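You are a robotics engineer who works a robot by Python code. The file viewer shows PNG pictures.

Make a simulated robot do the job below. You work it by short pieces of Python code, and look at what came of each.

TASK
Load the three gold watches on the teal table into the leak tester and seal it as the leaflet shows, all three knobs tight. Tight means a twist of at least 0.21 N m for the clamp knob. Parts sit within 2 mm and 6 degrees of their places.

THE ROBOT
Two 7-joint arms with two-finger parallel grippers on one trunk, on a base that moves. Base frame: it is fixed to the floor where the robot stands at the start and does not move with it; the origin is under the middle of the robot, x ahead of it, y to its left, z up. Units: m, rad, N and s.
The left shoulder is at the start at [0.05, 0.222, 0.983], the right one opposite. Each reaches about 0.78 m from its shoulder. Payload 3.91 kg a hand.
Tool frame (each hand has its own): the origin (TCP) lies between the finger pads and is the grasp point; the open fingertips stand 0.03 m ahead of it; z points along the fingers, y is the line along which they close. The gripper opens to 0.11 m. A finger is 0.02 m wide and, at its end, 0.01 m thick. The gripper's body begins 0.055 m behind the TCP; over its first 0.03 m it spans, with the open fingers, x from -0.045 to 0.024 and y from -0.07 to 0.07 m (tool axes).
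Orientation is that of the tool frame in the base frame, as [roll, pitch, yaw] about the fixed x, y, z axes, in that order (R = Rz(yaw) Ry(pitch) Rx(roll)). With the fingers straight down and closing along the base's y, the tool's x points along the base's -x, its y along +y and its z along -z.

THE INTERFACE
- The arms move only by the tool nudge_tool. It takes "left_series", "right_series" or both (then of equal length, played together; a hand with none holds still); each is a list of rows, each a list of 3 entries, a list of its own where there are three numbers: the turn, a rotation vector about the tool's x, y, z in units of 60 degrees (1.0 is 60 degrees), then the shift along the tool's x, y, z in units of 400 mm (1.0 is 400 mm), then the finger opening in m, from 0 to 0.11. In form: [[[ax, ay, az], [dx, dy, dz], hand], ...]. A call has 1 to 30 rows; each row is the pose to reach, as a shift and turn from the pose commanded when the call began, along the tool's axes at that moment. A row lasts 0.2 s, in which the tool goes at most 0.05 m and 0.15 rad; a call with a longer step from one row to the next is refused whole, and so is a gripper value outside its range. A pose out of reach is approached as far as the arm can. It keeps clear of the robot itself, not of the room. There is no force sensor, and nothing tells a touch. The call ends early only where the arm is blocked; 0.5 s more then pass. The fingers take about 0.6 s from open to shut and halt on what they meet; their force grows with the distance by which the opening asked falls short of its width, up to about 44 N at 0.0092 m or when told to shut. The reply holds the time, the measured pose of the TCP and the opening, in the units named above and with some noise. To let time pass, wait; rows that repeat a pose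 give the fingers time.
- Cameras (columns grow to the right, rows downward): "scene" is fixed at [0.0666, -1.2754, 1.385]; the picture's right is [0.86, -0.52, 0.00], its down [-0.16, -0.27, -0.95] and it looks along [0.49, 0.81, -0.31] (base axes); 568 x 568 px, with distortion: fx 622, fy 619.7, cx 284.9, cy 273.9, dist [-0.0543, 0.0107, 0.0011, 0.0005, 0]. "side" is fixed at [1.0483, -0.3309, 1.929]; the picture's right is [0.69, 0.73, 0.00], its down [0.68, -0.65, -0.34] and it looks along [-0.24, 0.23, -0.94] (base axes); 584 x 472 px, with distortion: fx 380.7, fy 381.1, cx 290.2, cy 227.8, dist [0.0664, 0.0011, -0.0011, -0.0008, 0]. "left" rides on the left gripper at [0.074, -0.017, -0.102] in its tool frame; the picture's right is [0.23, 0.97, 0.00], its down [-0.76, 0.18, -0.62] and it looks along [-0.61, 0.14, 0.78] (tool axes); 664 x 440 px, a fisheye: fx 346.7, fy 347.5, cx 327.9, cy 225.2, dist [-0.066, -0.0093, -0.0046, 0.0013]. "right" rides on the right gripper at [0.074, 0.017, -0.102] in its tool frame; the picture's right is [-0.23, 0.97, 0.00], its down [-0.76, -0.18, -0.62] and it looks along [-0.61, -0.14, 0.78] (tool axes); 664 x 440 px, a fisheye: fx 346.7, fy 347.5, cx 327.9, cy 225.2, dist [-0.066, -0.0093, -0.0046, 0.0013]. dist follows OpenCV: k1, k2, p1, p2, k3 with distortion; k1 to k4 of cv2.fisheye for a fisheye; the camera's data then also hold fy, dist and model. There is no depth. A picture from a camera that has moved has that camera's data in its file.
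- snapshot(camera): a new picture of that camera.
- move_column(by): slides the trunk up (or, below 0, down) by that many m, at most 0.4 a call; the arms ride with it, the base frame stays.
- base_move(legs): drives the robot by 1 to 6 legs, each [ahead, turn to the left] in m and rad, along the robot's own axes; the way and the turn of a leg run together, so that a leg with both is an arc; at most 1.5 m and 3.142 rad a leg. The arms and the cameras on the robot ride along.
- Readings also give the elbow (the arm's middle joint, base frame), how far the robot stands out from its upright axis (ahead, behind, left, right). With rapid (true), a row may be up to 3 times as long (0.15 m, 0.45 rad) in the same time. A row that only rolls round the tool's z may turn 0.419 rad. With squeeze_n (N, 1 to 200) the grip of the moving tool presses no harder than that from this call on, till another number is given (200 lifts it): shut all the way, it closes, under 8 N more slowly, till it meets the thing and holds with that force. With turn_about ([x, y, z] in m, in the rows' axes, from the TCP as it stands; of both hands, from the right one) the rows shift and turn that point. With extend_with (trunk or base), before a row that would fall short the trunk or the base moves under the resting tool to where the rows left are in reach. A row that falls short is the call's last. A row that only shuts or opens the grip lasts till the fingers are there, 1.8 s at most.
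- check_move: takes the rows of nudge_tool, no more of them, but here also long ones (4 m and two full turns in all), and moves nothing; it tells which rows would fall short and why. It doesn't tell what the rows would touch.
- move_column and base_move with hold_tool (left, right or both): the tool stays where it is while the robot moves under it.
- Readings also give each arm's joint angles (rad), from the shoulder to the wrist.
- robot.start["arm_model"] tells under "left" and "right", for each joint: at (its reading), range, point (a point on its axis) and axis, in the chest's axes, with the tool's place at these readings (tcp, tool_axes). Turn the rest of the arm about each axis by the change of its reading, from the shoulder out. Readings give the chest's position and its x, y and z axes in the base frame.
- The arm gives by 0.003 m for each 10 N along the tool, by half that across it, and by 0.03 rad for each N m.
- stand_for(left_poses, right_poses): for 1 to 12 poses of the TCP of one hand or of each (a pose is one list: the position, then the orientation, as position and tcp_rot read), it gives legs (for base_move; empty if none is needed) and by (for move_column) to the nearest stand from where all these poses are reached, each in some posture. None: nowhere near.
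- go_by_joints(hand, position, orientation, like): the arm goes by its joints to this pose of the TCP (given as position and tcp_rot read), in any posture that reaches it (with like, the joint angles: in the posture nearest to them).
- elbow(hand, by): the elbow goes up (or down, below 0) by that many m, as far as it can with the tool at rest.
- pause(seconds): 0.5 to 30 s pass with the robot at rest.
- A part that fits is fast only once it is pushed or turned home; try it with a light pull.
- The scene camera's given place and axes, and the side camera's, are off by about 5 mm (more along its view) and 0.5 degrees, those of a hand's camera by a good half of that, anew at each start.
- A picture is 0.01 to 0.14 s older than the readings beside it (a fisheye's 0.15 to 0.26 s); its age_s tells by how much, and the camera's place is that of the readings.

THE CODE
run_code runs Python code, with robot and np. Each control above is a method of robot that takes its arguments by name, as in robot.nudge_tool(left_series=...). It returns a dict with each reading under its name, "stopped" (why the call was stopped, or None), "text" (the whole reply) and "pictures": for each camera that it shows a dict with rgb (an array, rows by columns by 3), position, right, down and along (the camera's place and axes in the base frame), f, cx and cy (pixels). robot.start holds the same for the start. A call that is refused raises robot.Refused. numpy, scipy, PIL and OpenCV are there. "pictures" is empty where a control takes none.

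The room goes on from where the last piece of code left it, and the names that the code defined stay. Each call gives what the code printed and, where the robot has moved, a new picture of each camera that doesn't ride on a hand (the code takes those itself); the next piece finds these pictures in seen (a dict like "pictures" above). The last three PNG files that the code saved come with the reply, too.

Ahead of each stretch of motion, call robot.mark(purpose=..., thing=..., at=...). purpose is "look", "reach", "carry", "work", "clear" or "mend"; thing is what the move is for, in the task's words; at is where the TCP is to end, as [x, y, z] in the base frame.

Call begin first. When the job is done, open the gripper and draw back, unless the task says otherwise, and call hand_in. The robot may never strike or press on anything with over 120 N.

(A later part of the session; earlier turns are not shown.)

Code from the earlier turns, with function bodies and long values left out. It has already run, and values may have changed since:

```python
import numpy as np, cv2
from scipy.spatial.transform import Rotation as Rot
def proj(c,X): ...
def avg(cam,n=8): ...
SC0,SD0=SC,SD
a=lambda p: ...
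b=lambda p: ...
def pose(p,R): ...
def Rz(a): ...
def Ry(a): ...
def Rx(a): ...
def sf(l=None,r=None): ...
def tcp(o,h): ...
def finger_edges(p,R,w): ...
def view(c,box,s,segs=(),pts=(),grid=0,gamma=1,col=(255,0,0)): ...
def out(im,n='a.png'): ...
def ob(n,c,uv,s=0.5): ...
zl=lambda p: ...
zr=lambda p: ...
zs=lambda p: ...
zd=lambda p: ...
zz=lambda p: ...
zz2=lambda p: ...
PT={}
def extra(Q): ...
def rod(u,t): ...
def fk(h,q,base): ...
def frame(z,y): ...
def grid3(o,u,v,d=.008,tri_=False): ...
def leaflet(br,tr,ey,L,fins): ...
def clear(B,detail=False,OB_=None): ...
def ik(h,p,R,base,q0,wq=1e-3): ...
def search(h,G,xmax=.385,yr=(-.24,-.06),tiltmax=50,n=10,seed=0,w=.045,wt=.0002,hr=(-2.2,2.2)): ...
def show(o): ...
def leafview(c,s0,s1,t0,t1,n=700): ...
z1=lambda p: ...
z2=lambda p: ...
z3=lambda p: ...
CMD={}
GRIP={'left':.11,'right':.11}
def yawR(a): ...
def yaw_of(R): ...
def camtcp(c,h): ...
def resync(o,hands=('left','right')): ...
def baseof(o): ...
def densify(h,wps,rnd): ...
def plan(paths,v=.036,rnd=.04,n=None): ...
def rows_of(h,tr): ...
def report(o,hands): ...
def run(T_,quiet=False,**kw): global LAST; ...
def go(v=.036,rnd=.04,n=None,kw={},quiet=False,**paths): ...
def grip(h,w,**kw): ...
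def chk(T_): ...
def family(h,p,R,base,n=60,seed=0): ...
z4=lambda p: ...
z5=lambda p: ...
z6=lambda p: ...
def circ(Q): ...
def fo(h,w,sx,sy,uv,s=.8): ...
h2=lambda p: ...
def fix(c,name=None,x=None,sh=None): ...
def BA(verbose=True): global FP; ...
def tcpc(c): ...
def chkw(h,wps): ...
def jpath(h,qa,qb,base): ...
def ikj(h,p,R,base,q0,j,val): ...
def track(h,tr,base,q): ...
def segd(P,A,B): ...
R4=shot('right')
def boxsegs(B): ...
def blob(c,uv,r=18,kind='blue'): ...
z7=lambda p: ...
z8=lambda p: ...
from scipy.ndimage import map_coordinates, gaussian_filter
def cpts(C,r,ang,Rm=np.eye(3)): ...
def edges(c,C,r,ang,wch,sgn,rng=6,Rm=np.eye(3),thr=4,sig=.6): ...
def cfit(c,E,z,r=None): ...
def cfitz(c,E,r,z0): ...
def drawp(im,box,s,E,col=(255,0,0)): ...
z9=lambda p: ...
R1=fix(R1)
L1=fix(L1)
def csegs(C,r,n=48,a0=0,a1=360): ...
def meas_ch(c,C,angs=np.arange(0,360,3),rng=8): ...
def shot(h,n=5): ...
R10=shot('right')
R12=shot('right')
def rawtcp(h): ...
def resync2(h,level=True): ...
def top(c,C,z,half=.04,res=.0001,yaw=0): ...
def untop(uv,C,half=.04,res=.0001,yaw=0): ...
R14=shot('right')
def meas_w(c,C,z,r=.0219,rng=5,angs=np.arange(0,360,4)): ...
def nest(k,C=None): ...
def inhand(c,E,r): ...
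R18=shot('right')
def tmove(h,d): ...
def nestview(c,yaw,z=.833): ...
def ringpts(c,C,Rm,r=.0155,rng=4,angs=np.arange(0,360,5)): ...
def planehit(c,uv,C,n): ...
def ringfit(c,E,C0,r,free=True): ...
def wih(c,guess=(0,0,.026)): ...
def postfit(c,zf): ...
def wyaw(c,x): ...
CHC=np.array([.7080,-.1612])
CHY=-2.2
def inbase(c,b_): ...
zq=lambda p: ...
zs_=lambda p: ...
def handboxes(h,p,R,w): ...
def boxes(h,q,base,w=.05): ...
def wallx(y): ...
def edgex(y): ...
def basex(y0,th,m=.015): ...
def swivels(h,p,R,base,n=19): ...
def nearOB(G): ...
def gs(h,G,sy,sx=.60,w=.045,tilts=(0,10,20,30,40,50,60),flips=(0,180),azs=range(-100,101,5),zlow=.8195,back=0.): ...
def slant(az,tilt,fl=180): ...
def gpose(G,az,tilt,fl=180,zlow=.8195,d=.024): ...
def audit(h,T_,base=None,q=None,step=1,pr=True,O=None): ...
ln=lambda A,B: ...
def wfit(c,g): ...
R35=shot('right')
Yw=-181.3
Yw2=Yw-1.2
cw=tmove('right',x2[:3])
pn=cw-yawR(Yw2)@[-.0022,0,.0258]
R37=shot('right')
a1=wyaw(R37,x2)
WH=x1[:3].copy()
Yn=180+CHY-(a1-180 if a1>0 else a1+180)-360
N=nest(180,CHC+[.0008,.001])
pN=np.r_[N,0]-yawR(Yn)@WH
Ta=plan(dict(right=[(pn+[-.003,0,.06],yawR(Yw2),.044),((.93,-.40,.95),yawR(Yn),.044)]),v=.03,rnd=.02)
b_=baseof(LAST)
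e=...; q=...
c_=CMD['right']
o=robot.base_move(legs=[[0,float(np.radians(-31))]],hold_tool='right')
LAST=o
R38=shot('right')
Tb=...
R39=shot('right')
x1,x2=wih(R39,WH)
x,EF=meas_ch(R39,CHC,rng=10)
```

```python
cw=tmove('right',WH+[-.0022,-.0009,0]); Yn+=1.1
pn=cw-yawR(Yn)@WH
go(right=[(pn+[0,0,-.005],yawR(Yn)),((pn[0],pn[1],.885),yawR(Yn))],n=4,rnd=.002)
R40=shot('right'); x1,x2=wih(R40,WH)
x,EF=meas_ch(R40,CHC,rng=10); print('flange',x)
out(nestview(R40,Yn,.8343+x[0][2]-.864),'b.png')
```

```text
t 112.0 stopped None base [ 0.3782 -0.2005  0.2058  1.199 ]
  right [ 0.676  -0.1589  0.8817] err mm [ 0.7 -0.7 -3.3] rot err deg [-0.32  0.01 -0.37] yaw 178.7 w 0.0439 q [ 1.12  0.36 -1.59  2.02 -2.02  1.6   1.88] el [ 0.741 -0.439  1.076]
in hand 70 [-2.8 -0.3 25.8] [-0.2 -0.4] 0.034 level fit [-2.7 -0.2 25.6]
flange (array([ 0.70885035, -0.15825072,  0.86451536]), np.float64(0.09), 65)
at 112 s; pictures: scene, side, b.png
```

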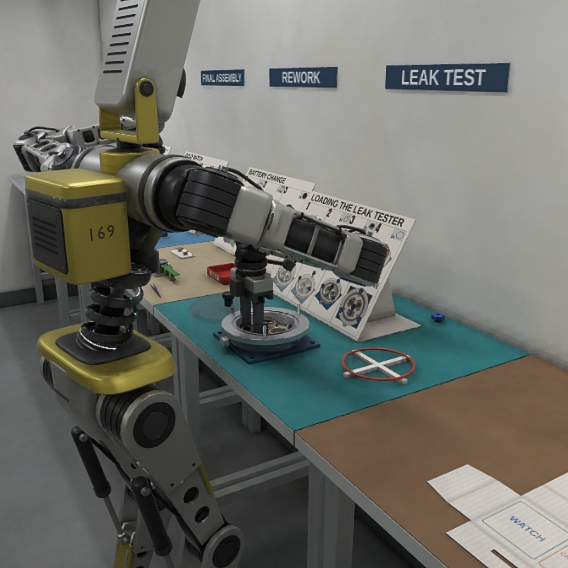

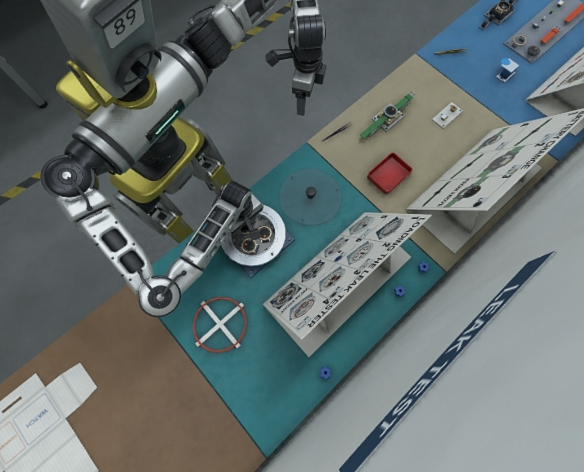

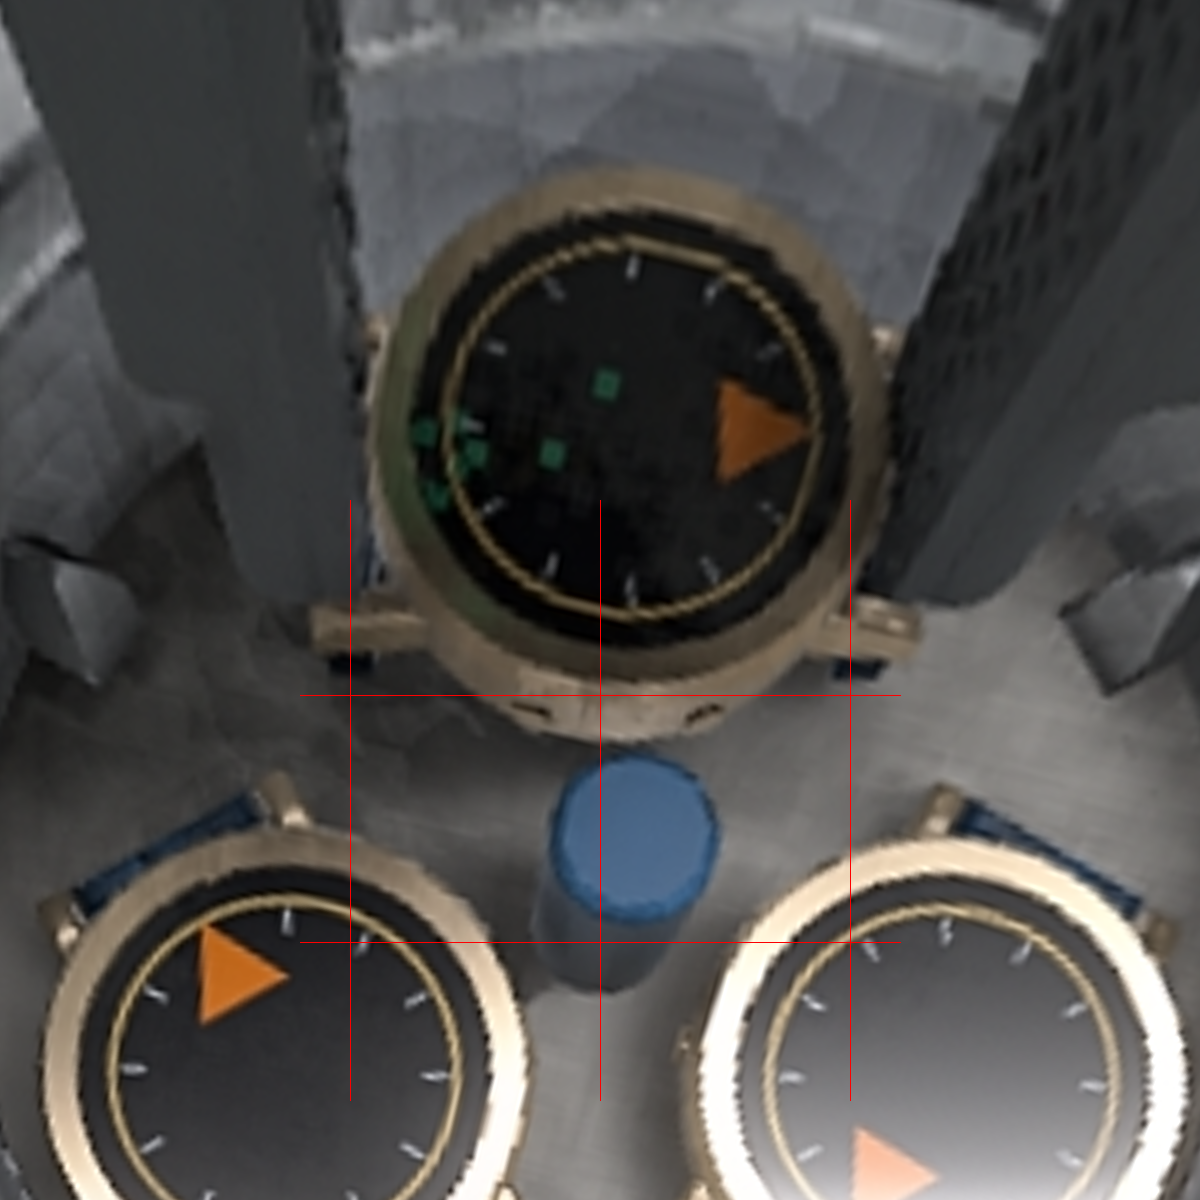

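```python
p=tmove('right',[.0008,0,0])
go(right=[(p+[0,0,-.002],yawR(Yn)),((p[0],p[1],.8757),yawR(Yn))],n=4,rnd=.001)
R41=shot('right'); x1,x2=wih(R41,WH)
x,EF=meas_ch(R41,CHC,rng=10); d=x[0][2]-(CMD['right'][0][2]-x1[2]); print('flange',x,'ring under flange',d)
if d>.0130:
    robot.mark(purpose='clear',thing='gold watch',at=[float(p[0]),float(p[1]),.95])
    grip('right',.058)
    R42=shot('right'); x1,x2=wih(R42,WH+[0,0,-.002]); x1,x2=wih(R42,x2[:3])
    x,EF=meas_ch(R42,CHC,rng=10); print('flange',x,'ring under flange',x[0][2]-(CMD['right'][0][2]-x1[2]))
    out(nestview(R42,Yn,.8343+x[0][2]-.864),'b.png')
else: out(nestview(R41,Yn,.8343+x[0][2]-.864),'b.png')
```

```text
t 113.0 stopped None base [ 0.3779 -0.2007  0.2057  1.1991]
  right [ 0.6756 -0.1585  0.8774] err mm [-0.5 -0.2  1.7] rot err deg [-0.21 -0.11 -0.2 ] yaw 178.9 w 0.0439 q [ 1.11  0.36 -1.6   2.01 -2.04  1.59  1.88] el [ 0.738 -0.439  1.07 ]
in hand 70 [-2.8 -0.3 25.9] [-0.3 -0.5] 0.037 level fit [-2.7 -0.2 25.6]
flange (array([ 0.70839329, -0.15853553,  0.86401931]), np.float64(0.12), 55) ring under flange 0.014211102614605786
t 113.7 stopped None base [ 0.3782 -0.2005  0.2058  1.199 ]
  right [ 0.6769 -0.1588  0.8738] err mm [ 0.8 -0.5 -1.9] rot err deg [-0.21 -0.11 -0.2 ] yaw 178.9 w 0.0578 q [ 1.11  0.36 -1.6   2.   -2.05  1.58  1.87] el [ 0.738 -0.438  1.069]
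in hand 70 [-3.1 -0.2 23.9] [ 0.5 -0.3] 0.033 level fit [-3.  -0.2 23.6]
in hand 70 [-3.2 -0.2 23.9] [ 0.4 -0.3] 0.036 level fit [-3.  -0.2 23.7]
flange (array([ 0.70803281, -0.15876334,  0.86616791]), np.float64(0.08), 55) ring under flange 0.014370422117768844
at 114 s; pictures: scene, side, b.png
```

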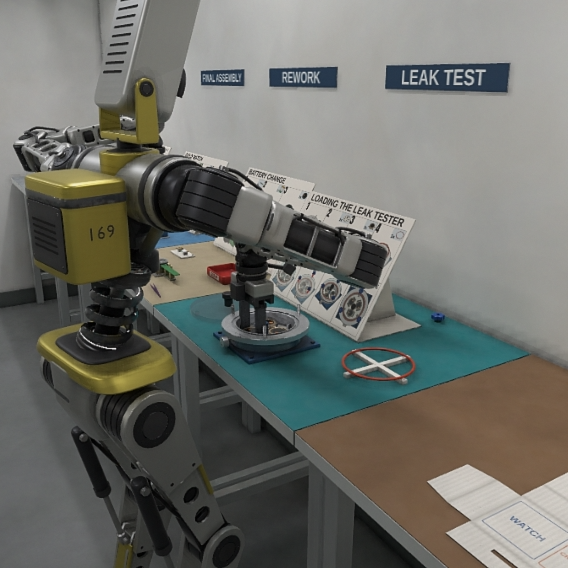

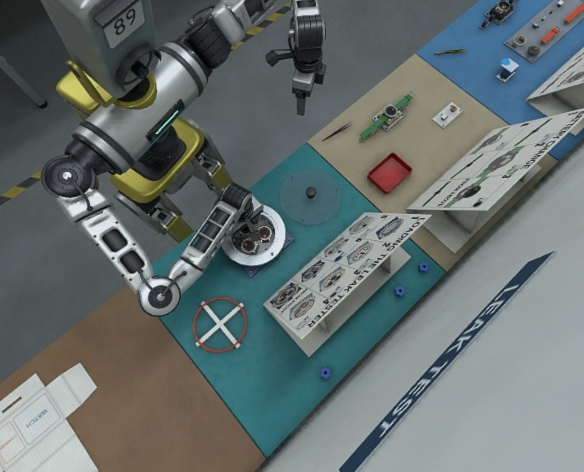

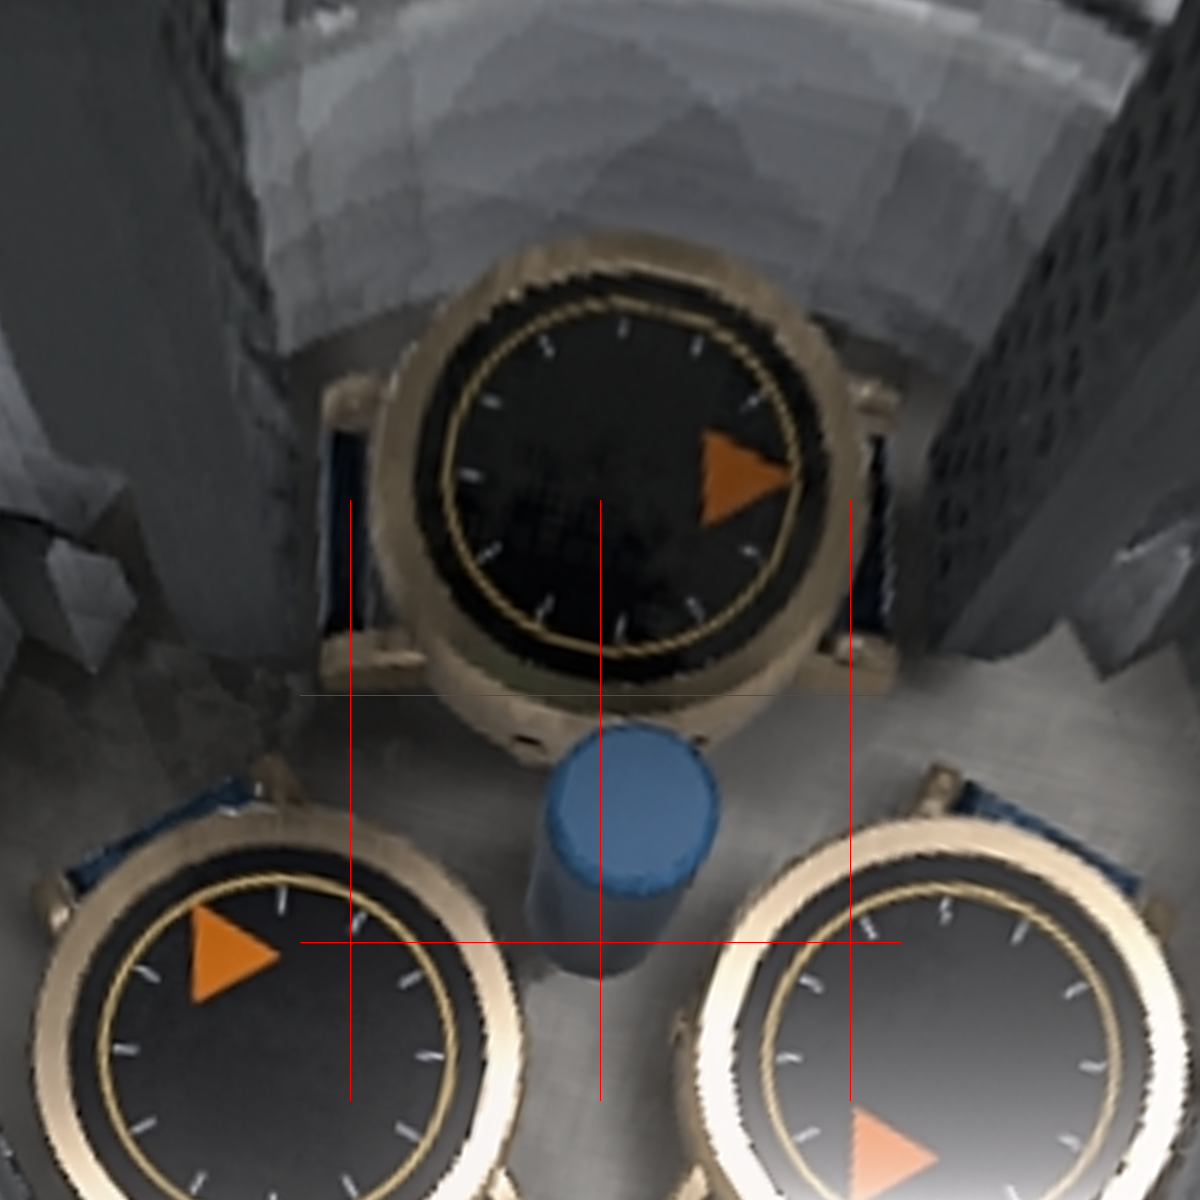

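```python
def redpts(c,C,r,Rm=np.eye(3),angs=np.arange(0,360,3),rng=10,minw=1.5):
    im=c['rgb'].astype(float); red=gaussian_filter((im[...,0]-im[...,1]*1.0-.0*im[...,2])/(im.sum(2)+30),.4)
    ang=np.array(angs,float); p=proj(c,cpts(C,r,ang,Rm)); t=proj(c,cpts(C,r,ang+.5,Rm))-p; t/=np.linalg.norm(t,axis=1)[:,None]; n=np.stack([t[:,1],-t[:,0]],1)
    O=[];Wd=[]; P3=cpts(C,r,ang,Rm)
    for pi,ni,X in zip(p,n,P3):
        exp=.006*347/np.linalg.norm(X-c['position'])*(c['f']/347); s=np.arange(-rng-exp,rng+exp,.2); q=pi+s[:,None]*ni
        if q.min()<1 or q[:,0].max()>im.shape[1]-2 or q[:,1].max()>im.shape[0]-2: continue
        v=map_coordinates(red,[q[:,1],q[:,0]],order=1); i=v.argmax()
        if v[i]<.22: continue
        lo_=i
        while lo_>0 and v[lo_]>.11: lo_-=1
        hi_=i
        while hi_<len(s)-1 and v[hi_]>.11: hi_+=1
        if lo_==0 or hi_==len(s)-1: continue
        w=s[hi_]-s[lo_]-.2
        if .65*exp<w<1.35*exp: O.append(pi+ni*(s[hi_]+s[lo_])/2); Wd.append(w/exp*.006)
    return np.array(O),np.array(Wd)
for nm,c in (('R1',R1),('R4',R4),('L1',L1),('R14',R14),('R35',R35),('SD',SD0),('SC',SC0)):
    c=fix(c); E,Wd=redpts(c,(.835,-.398,.830),.0725)
    if len(E)>8: print(nm,len(E),'width',np.median(Wd).round(4),[cfit(c,E,z)[0].round(4) for z in(.828,.830,.832)])
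# radial profile of the flange, near side (seen from straight above) and far side
x,EF=meas_ch(R12,CHC,rng=10); Cc=x[0]; print(Cc)
def strip(c,Cc,a0,a1):
    rr=np.linspace(.058,.1,840); aa=np.radians(np.linspace(a0,a1,200)); A_,R_=np.meshgrid(aa,rr,indexing='ij')
    X=np.stack([Cc[0]+R_*np.cos(A_),Cc[1]+R_*np.sin(A_),Cc[2]+0*R_],-1); q=proj(c,X.reshape(-1,3)).astype(np.float32)
    im=cv2.remap(c['rgb'],q[:,0].reshape(A_.shape),q[:,1].reshape(A_.shape),cv2.INTER_CUBIC)
    for r in range(60,100,5): u=int((r-58)*20); cv2.line(im,(u,0),(u,12),(255,0,0),1); cv2.putText(im,str(r),(u+2,22),0,.4,(255,0,0),1)
    return im
C18=meas_ch(R18,CHC,rng=10)[0][0]; C10=meas_ch(R10,CHC,rng=10)[0][0]
out(np.vstack([strip(R10,C10,130,170),strip(R10,C10,30,70),strip(R18,C18,280,315),strip(R18,C18,180,215)]),'a.png')
print(np.hypot(*(R18['position']-C18)[:2]),R18['position'][2]-C18[2],R10['position']-C10)
```

```text
R1 120 width 0.0051 [array([ 0.8369, -0.3975,  0.0716]), array([ 0.8361, -0.3976,  0.0713]), array([ 0.8352, -0.3977,  0.071 ])]
R4 86 width 0.0051 [array([ 0.8365, -0.3966,  0.072 ]), array([ 0.8359, -0.3971,  0.0715]), array([ 0.8353, -0.3975,  0.071 ])]
L1 48 width 0.0049 [array([ 0.8363, -0.3985,  0.0716]), array([ 0.8357, -0.3973,  0.0712]), array([ 0.8351, -0.3961,  0.0709])]
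R14 75 width 0.0048 [array([ 0.8355, -0.3994,  0.0718]), array([ 0.8332, -0.3985,  0.0709]), array([ 0.8309, -0.3975,  0.07  ])]
R35 55 width 0.0049 [array([ 0.8314, -0.3964,  0.0724]), array([ 0.8334, -0.397 ,  0.0715]), array([ 0.8354, -0.3975,  0.0705])]
SC 19 width 0.0056 [array([ 0.838 , -0.3964,  0.0708]), array([ 0.8352, -0.3996,  0.0705]), array([ 0.8324, -0.4028,  0.0702])]
[ 0.70914653 -0.16037352  0.86515604]
0.041314159000390226 0.14286836457187746 [-0.04522294  0.0539962   0.10962988]
at 114 s; pictures: a.png
```

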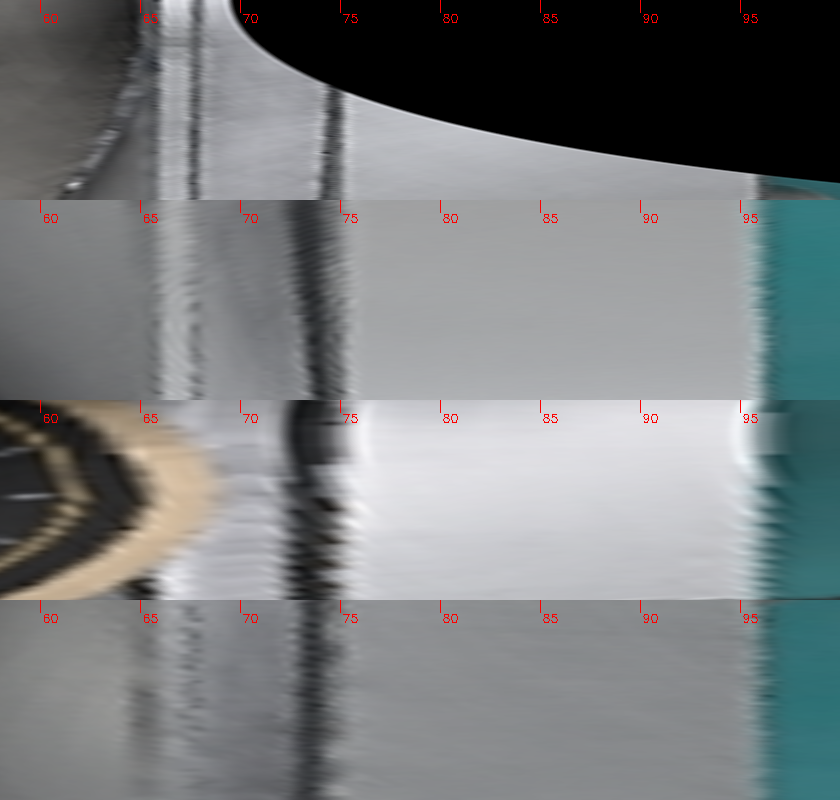

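```python
RC=np.array([.8350,-.3972]); RO=.0712; phi=134.; Yr=phi+90-360
gp=RC+RO*np.array([np.cos(np.radians(phi)),np.sin(np.radians(phi))])
p=CMD['right'][0]
robot.mark(purpose='reach',thing='O-ring',at=[float(gp[0]),float(gp[1]),.859])
T_=plan(dict(right=[(p+[0,0,.055],yawR(Yn),.058),(p+[.012,-.02,.078],yawR(Yn+5),.05),((.765,-.315,.945),yawR(Yr-6),.028),((*gp,.915),yawR(Yr),.026),((*gp,.874),yawR(Yr),.026)]),v=.034,rnd=.02); chk(T_)
STUDS=np.vstack([np.linspace(PT[k],PT[k]-[0,0,.026],6) for k in('sR','sF','sL')])
print(min(clear(handboxes('right',pp,RR,w),OB_=STUDS).reshape(-1,3)[:,0].min() for pp,RR,w in T_['right']))
audit('right',T_,pr=False); run(T_)
R43=shot('right')
def oring(c,C,Rm=np.eye(3),free=False):
    x=np.r_[C,0,0]
    for i in range(2):
        E,Wd=redpts(c,x[:3],RO,Rm if i==0 else Rot.from_rotvec([x[3],x[4],0]).as_matrix()); x,e=ringfit(c,E,x[:3],RO,free)
    print('ring',len(E),x[:3].round(4),np.degrees(x[3:]).round(2),round(e,3)); return x,E
xr,E=oring(R43,np.r_[RC,.8305]); oring(R43,np.r_[RC,.8305],free=True)
out(drawp(view(R43,(0,0,664,330),2),(0,0),2,E,(0,255,0)),'a.png')
D_=fix(dict(avg('side',8),name='side')); out(view(D_,(215,200,290,270),12,gamma=.8),'b.png')
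```

```text
every row is in reach
0.029224963558485917
worst (np.float64(0.077), 'tip', 'table', 12)
t 116.8 stopped None base [ 0.3782 -0.2005  0.2058  1.1994]
  right [ 0.7846 -0.3464  0.8722] err mm [-0.9 -0.4 -1.8] rot err deg [-0.27 -0.02 -0.23] yaw -136.2 w 0.0255 q [ 1.14  0.99 -1.54  2.01 -1.93  1.38  0.49] el [ 0.684 -0.608  1.126]
ring 85 [ 0.8334 -0.396   0.8318] [0. 0.] 0.048
ring 85 [ 0.8334 -0.396   0.8318] [0.04 0.03] 0.047
at 117 s; pictures: scene, side, a.png, b.png
```

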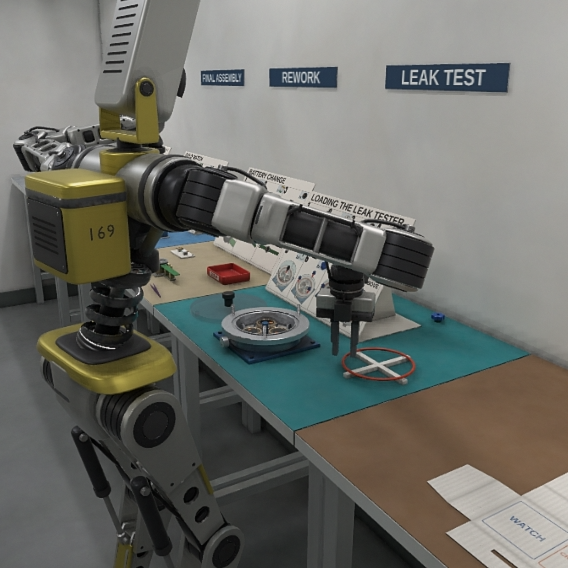

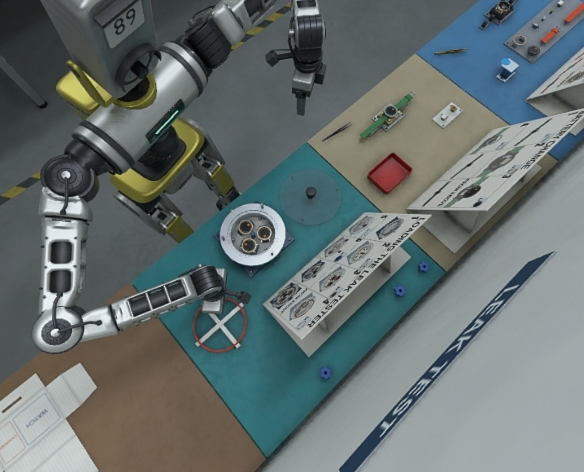

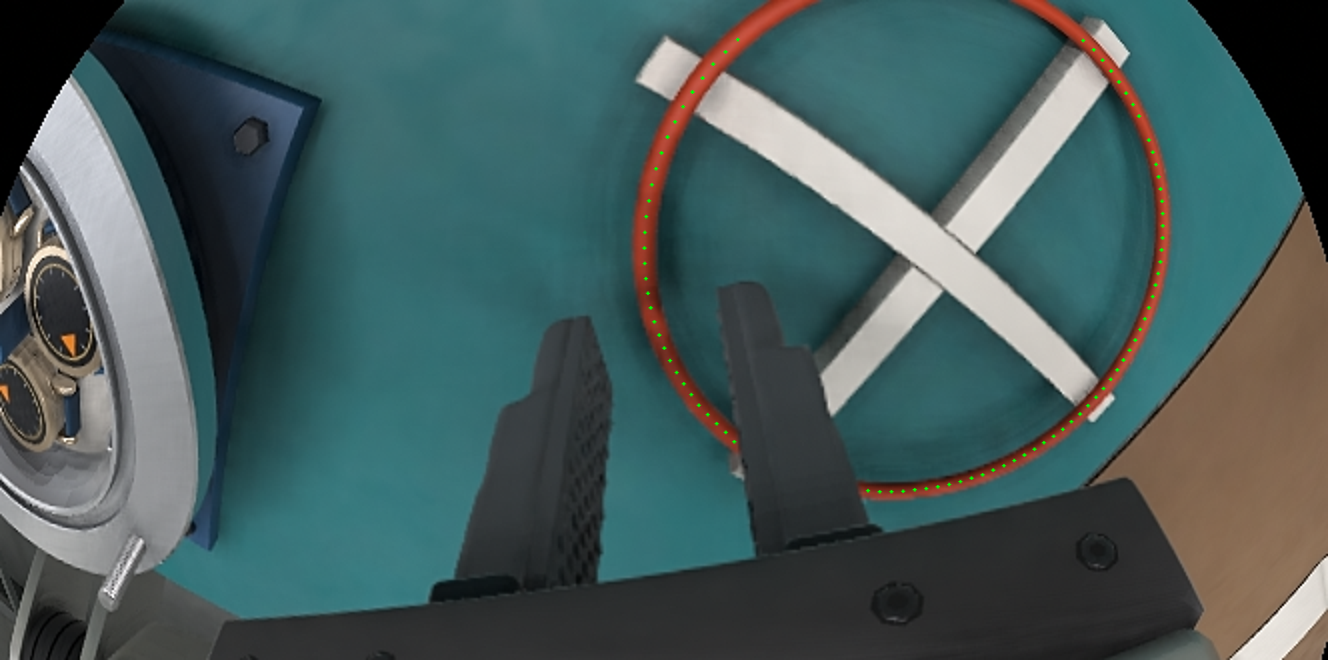

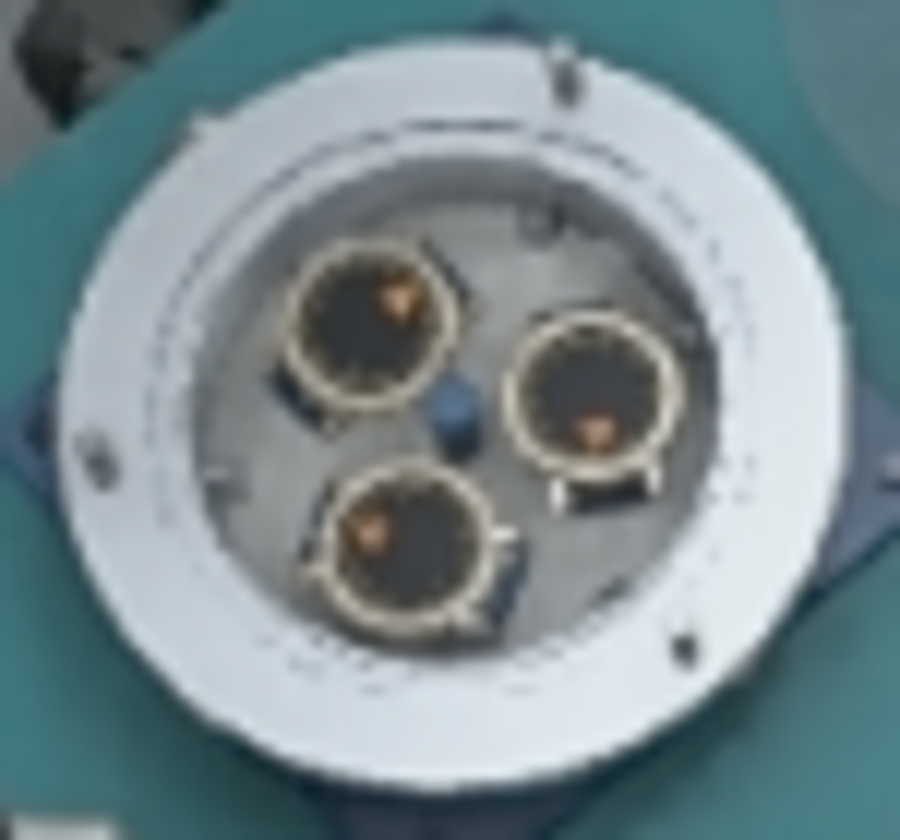

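```python
gp=xr[:2]+(RO-.0002)*np.array([np.cos(np.radians(phi)),np.sin(np.radians(phi))])
go(right=[((*gp,.867),yawR(Yr),.02),((*gp,.8596),yawR(Yr),.014)],n=4,rnd=.002)
grip('right',0.0,squeeze_n=25)
R44=shot('right'); xr2,E=oring(R44,xr[:3],free=True); print(CMD['right'][1].T@(xr2[:3]-CMD['right'][0]))
robot.mark(purpose='carry',thing='O-ring',at=[.637,-.158,.895])
go(right=[((*gp,.885),yawR(Yr))],v=.012)
R45=shot('right'); xr3,E=oring(R45,xr2[:3]+[0,0,.025],free=True); print(CMD['right'][1].T@(xr3[:3]-CMD['right'][0]))
out(drawp(view(R45,(0,0,664,330),2),(0,0),2,E,(0,255,0)),'a.png')
```

```text
t 117.9 stopped None base [ 0.3782 -0.2005  0.2058  1.1993]
  right [ 0.7837 -0.3451  0.8587] err mm [-0.4 -0.2 -0.9] rot err deg [-0.27 -0.02 -0.23] yaw -136.2 w 0.0162 q [ 1.12  0.98 -1.55  1.99 -1.96  1.36  0.5 ] el [ 0.683 -0.604  1.118]
t 119.3 stopped None base [ 0.3782 -0.2005  0.2058  1.1993]
  right [ 0.7837 -0.345   0.8586] err mm [-0.4 -0.1 -1. ] rot err deg [-0.27 -0.02 -0.23] yaw -136.2 w 0.004 q [ 1.12  0.98 -1.55  1.99 -1.96  1.36  0.5 ] el [ 0.683 -0.604  1.118]
ring 62 [ 0.8328 -0.3961  0.8316] [-0.36 -0.39] 0.045
[-0.00050071  0.07067807  0.02799158]
t 120.7 stopped None base [ 0.3782 -0.2005  0.2058  1.1993]
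  right [ 0.784  -0.3449  0.8845] err mm [-0.1  0.  -0.5] rot err deg [-0.27 -0.02 -0.23] yaw -136.2 w 0.004 q [ 1.16  1.   -1.52  2.04 -1.91  1.41  0.5 ] el [ 0.681 -0.608  1.13 ]
ring 53 [ 0.8324 -0.3964  0.8565] [-1.22 -0.52] 0.056
[-0.00099915  0.07061078  0.028505  ]
at 121 s; pictures: scene, side, a.png
```

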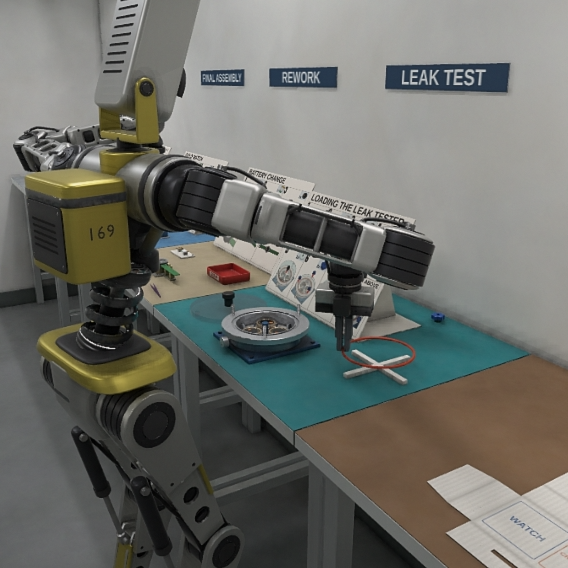

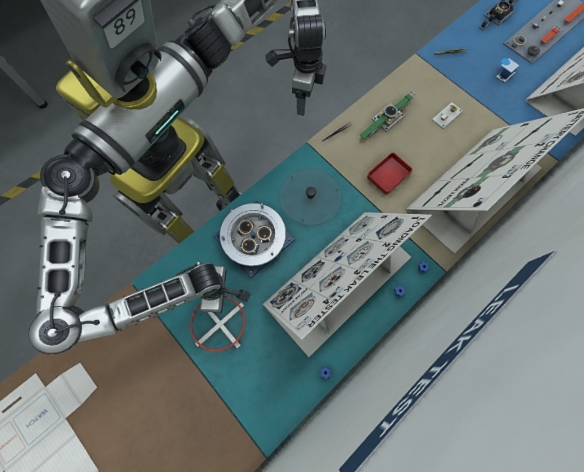

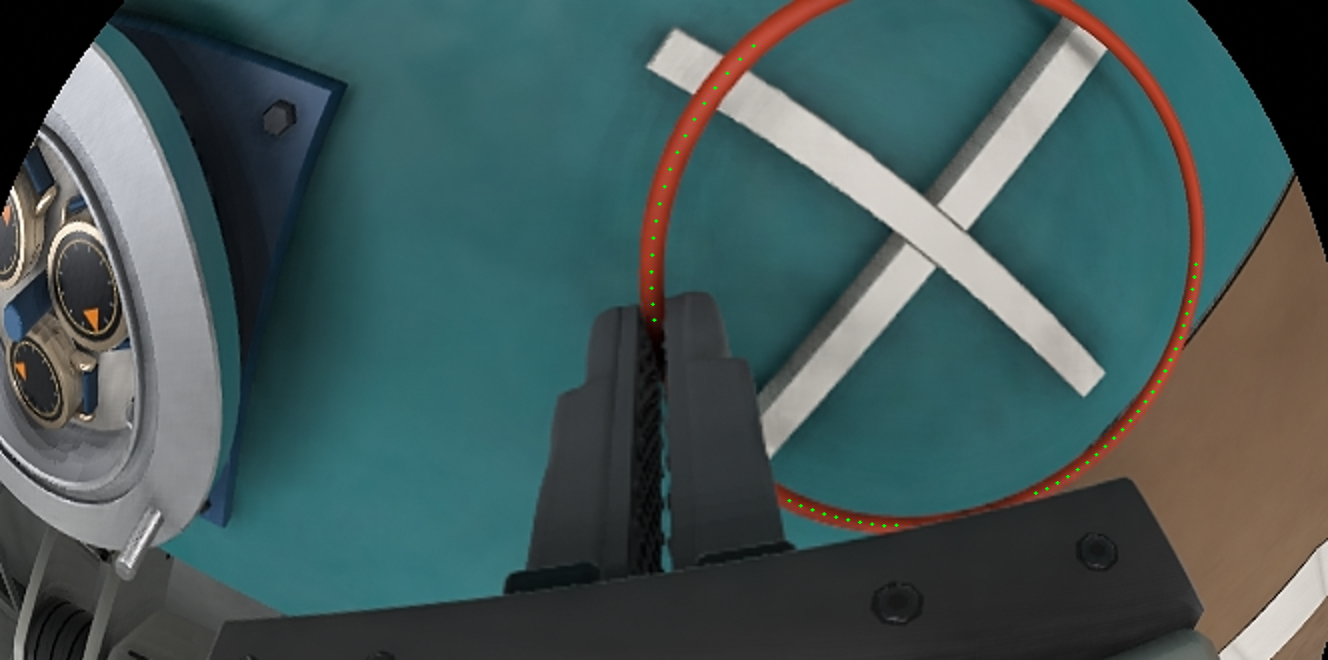

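```python
RT=CMD['right'][1].T@(xr3[:3]-CMD['right'][0]); Y2=-91.1
def rp(C,z,yaw): return (np.r_[C[0],C[1],z]-yawR(yaw)@RT,yawR(yaw))
CC=np.array([.7085,-.1587])
T_=plan(dict(right=[rp((.825,-.39),.905,Yr+2),rp((.76,-.28),.925,-115),rp(CC,.925,Y2),rp(CC,.895,Y2)]),v=.028,rnd=.025); chk(T_); audit('right',T_,pr=False); run(T_)
R46=shot('right'); xr4,E=oring(R46,np.r_[CC,.895],free=True); print(CMD['right'][1].T@(xr4[:3]-CMD['right'][0]))
x,EF=meas_ch(R46,CC,rng=10); print('flange',x)
out(drawp(drawp(view(R46,(0,0,664,330),2),(0,0),2,E,(0,255,0)),(0,0),2,EF,(0,0,255)),'a.png')
```

```text
every row is in reach
worst (np.float64(0.0959), 'cam', 'leaf', 0)
t 124.1 stopped None base [ 0.3782 -0.2005  0.2058  1.199 ]
  right [ 0.6381 -0.1559  0.9207] err mm [ 0.2  0.4 -2.8] rot err deg [-0.11  0.21 -0.03] yaw -91.1 w 0.004 q [ 1.25  0.3  -1.63  2.14 -1.9   1.61  0.51] el [ 0.755 -0.421  1.106]
ring 67 [ 0.7085 -0.1581  0.8949] [-0.09 -0.12] 0.061
[-0.00041769  0.07057361  0.0285579 ]
flange (array([ 0.70878072, -0.16064076,  0.86557029]), np.float64(0.21), 77)
at 124 s; pictures: scene, side, a.png
```

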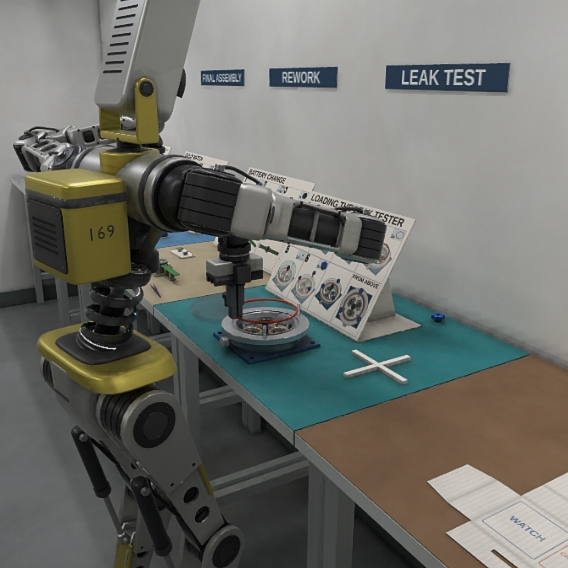

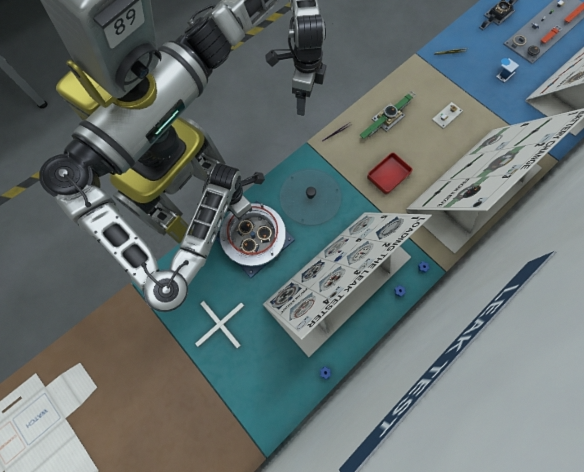

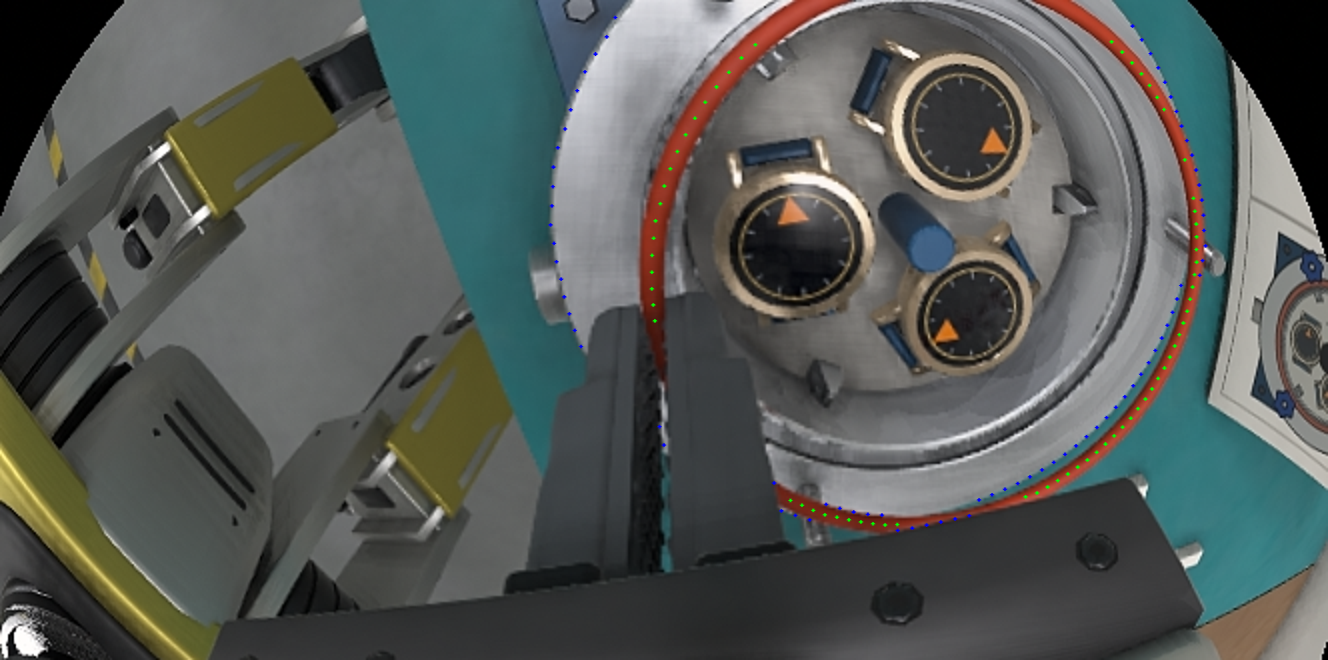

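```python
RT=CMD['right'][1].T@(xr4[:3]-CMD['right'][0])
CC=np.array([.7087,-.1600])
go(right=[rp(CC,.888,Y2),rp(CC,.8725,Y2)],v=.012,rnd=.003)
R47=shot('right'); xr5,E=oring(R47,np.r_[CC,.8725],free=True)
x,EF=meas_ch(R47,CC,rng=6); print('flange',x)
out(drawp(drawp(view(R47,(200,0,664,300),3),(200,0),3,E,(0,255,0)),(200,0),3,EF,(0,0,255)),'a.png')
```

```text
t 125.4 stopped None base [ 0.3782 -0.2005  0.2058  1.199 ]
  right [ 0.6386 -0.1596  0.8998] err mm [ 0.5 -1.4 -1.3] rot err deg [-0.11  0.21 -0.03] yaw -91.1 w 0.004 q [ 1.22  0.31 -1.68  2.13 -1.96  1.57  0.49] el [ 0.752 -0.42   1.097]
ring 74 [ 0.7088 -0.1599  0.8724] [-0.24 -0.19] 0.06
flange (array([ 0.70871722, -0.15939268,  0.86575807]), np.float64(0.09), 55)
at 125 s; pictures: scene, side, a.png
```

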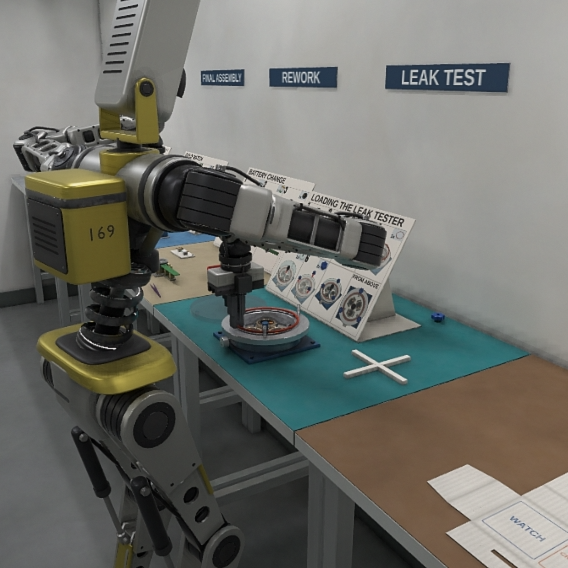

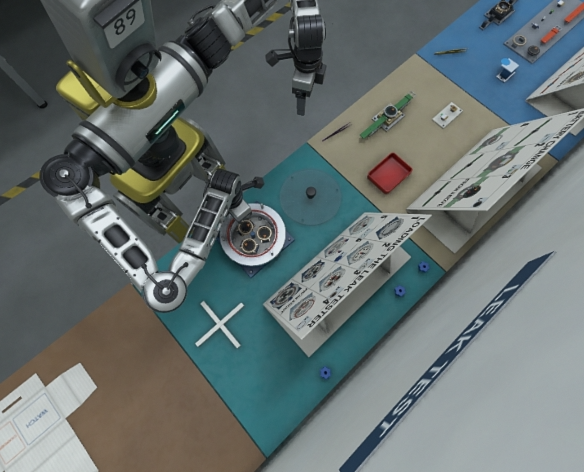

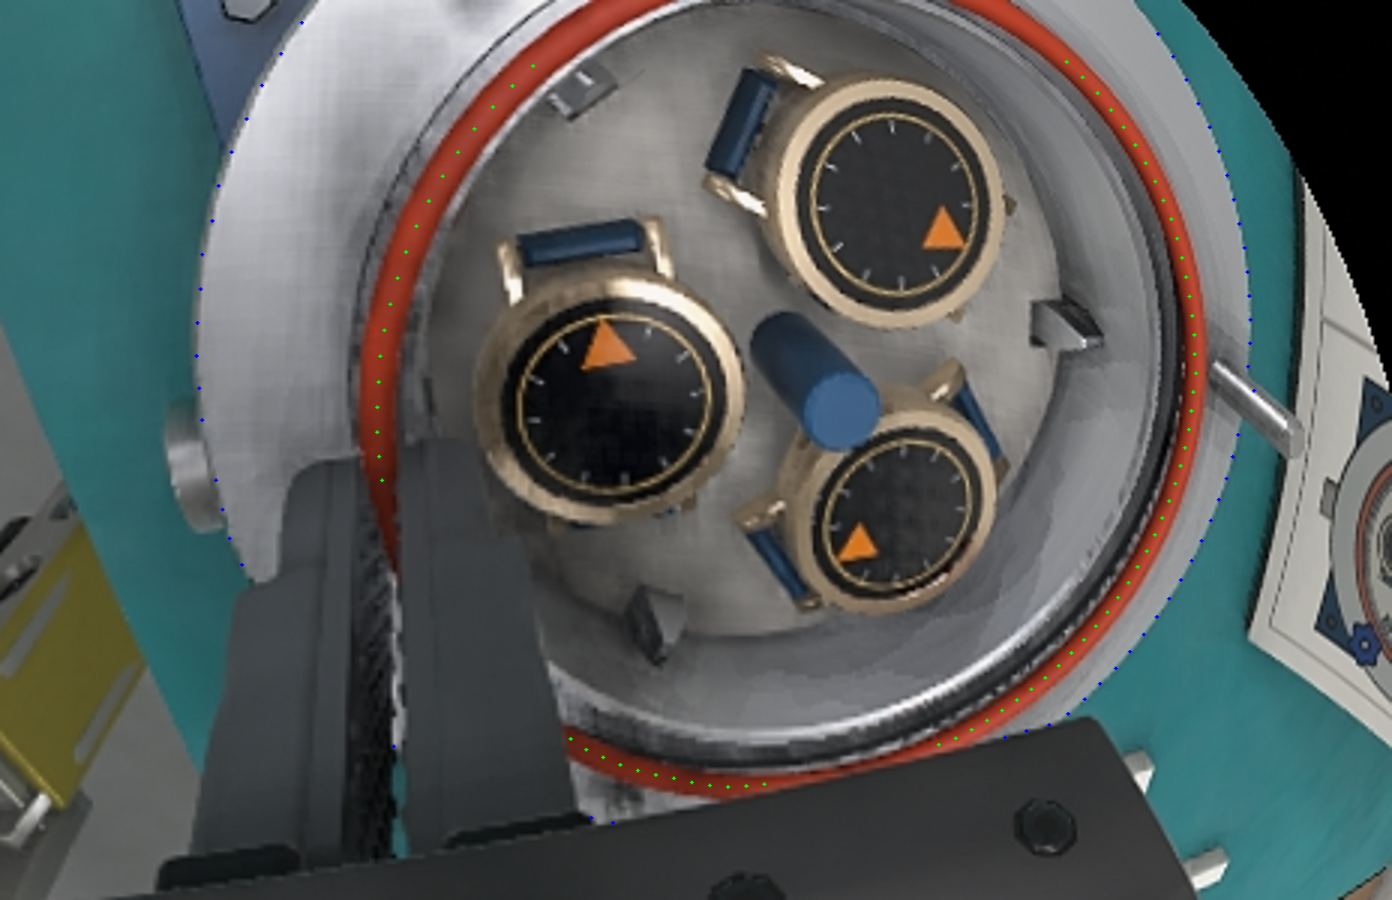

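```python
print(CMD, GRIP, RT)
c=shot('right'); out(c['rgb'] if isinstance(c['rgb'],np.ndarray) else c['rgb'],'a.png')
```

```text
{'left': (array([0.5838647 , 0.16661312, 1.09418508]), array([[-0.85503896, -0.51856376,  0.        ],
       [-0.51856376,  0.85503896,  0.        ],
       [ 0.        ,  0.        , -1.        ]])), 'right': (array([ 0.63814742, -0.15822756,  0.9010579 ]), array([[ 0.01919744,  0.99981571,  0.        ],
       [ 0.99981571, -0.01919744,  0.        ],
       [ 0.        ,  0.        , -1.        ]]))} {'left': 0.08, 'right': 0.0} [-0.00041769  0.07057361  0.0285579 ]
at 125 s; pictures: a.png
```

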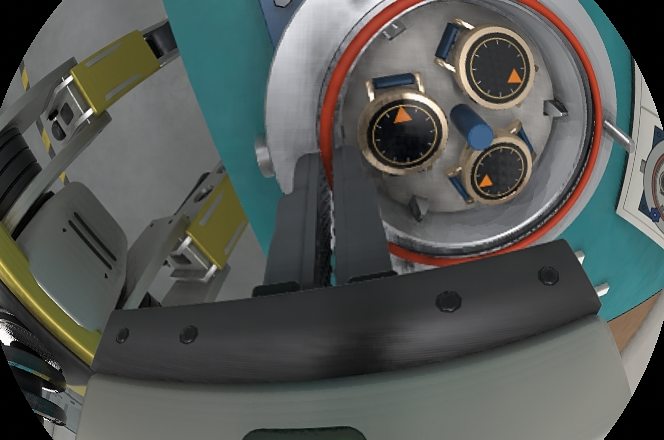

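```python
c=shot('right',8)
(xf,rs,nn),E=meas_ch(c,(0.7087,-0.1594)); print(xf,rs,nn)
x,E2=oring(c,(0.7088,-0.1599,0.8724),free=True)
x,E2=oring(c,(0.7088,-0.1599,0.8724),free=False)
print(tcp(LAST,'right')[0], LAST['text'])
out(view(c,(240,0,664,300),2.5),'a.png')
```

```text
[ 0.7087196  -0.15939321  0.86575146] 0.1 58
ring 74 [ 0.7088 -0.16    0.8724] [-0.23 -0.2 ] 0.058
ring 74 [ 0.7087 -0.16    0.8728] [0. 0.] 0.072
[ 0.6386 -0.1596  0.8998] t: 125.4
left_position: [0.5834, 0.1661, 1.0931]
left_tcp_rot: [-3.141, -0.003, -2.597]
left_gripper_width: 0.0803
left_joint angles: [2.304, 1.513, -1.953, 2.361, -1.288, 1.785, -1.93]
left_elbow: [0.3538, 0.3228, 1.2161]
right_position: [0.6386, -0.1596, 0.8998]
right_tcp_rot: [-3.138, 0.002, 1.551]
right_gripper_width: 0.004
right_joint angles: [1.22, 0.312, -1.676, 2.129, -1.962, 1.571, 0.49]
right_elbow: [0.7517, -0.4198, 1.0974]
right joints allow a turn about the tool's z of: [2.793, -3.665]
trunk travel left (down, up): [-0.441, 0.041]
robot x, y, heading: [0.3779, -0.2002, 0.207]
stands out: [0.387, 0.293, 0.582, 0.352]
chest position: [0.3782, -0.2005, 1.199]
chest axes: [[0.9789, 0.2043, 0.0], [-0.2043, 0.9789, 0.0], [0.0, 0.0, 1.0]]
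at 125 s; pictures: a.png
```

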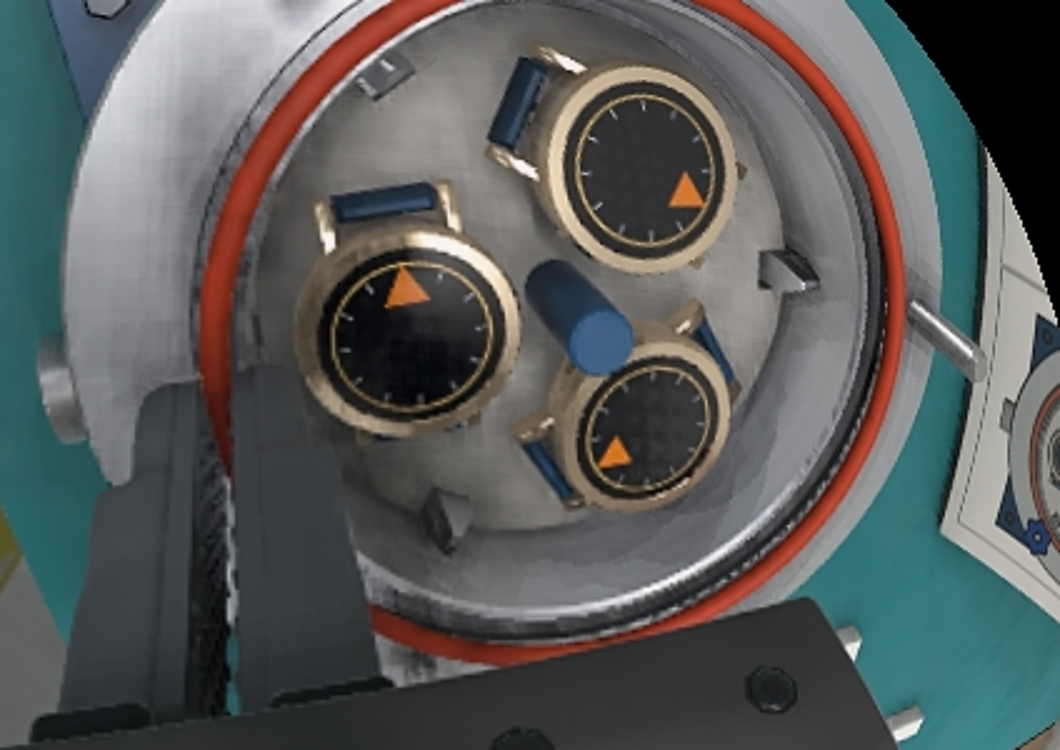

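```python
p,R=CMD['right']; p2=p+[0,0.0005,-0.0052]
robot.mark(purpose='carry',thing='O-ring',at=list(map(float,p2)))
go(right=[(p2,R,0.0)],n=3)
c=shot('right',8)
(xf,rs,nn),E=meas_ch(c,(0.7087,-0.1594)); print(xf,rs,nn)
x,E2=oring(c,(0.7087,-0.1595,0.8674),free=True)
x,E2=oring(c,(0.7087,-0.1595,0.8674),free=False)
out(view(c,(240,0,664,300),2.5),'a.png')
```

```text
t 126.1 stopped None base [ 0.378  -0.2007  0.2057  1.1991]
  right [ 0.6403 -0.1579  0.8957] err mm [ 2.2 -0.2 -0.2] rot err deg [ 0.    0.09 -0.15] yaw -91.2 w 0.004 q [ 1.22  0.31 -1.68  2.12 -1.97  1.56  0.48] el [ 0.751 -0.425  1.095]
[ 0.70791904 -0.15929405  0.86450009] 0.08 54
ring 73 [ 0.7088 -0.1593  0.8674] [-0.03  0.  ] 0.043
ring 73 [ 0.7088 -0.1593  0.8674] [0. 0.] 0.042
at 126 s; pictures: scene, side, a.png
```

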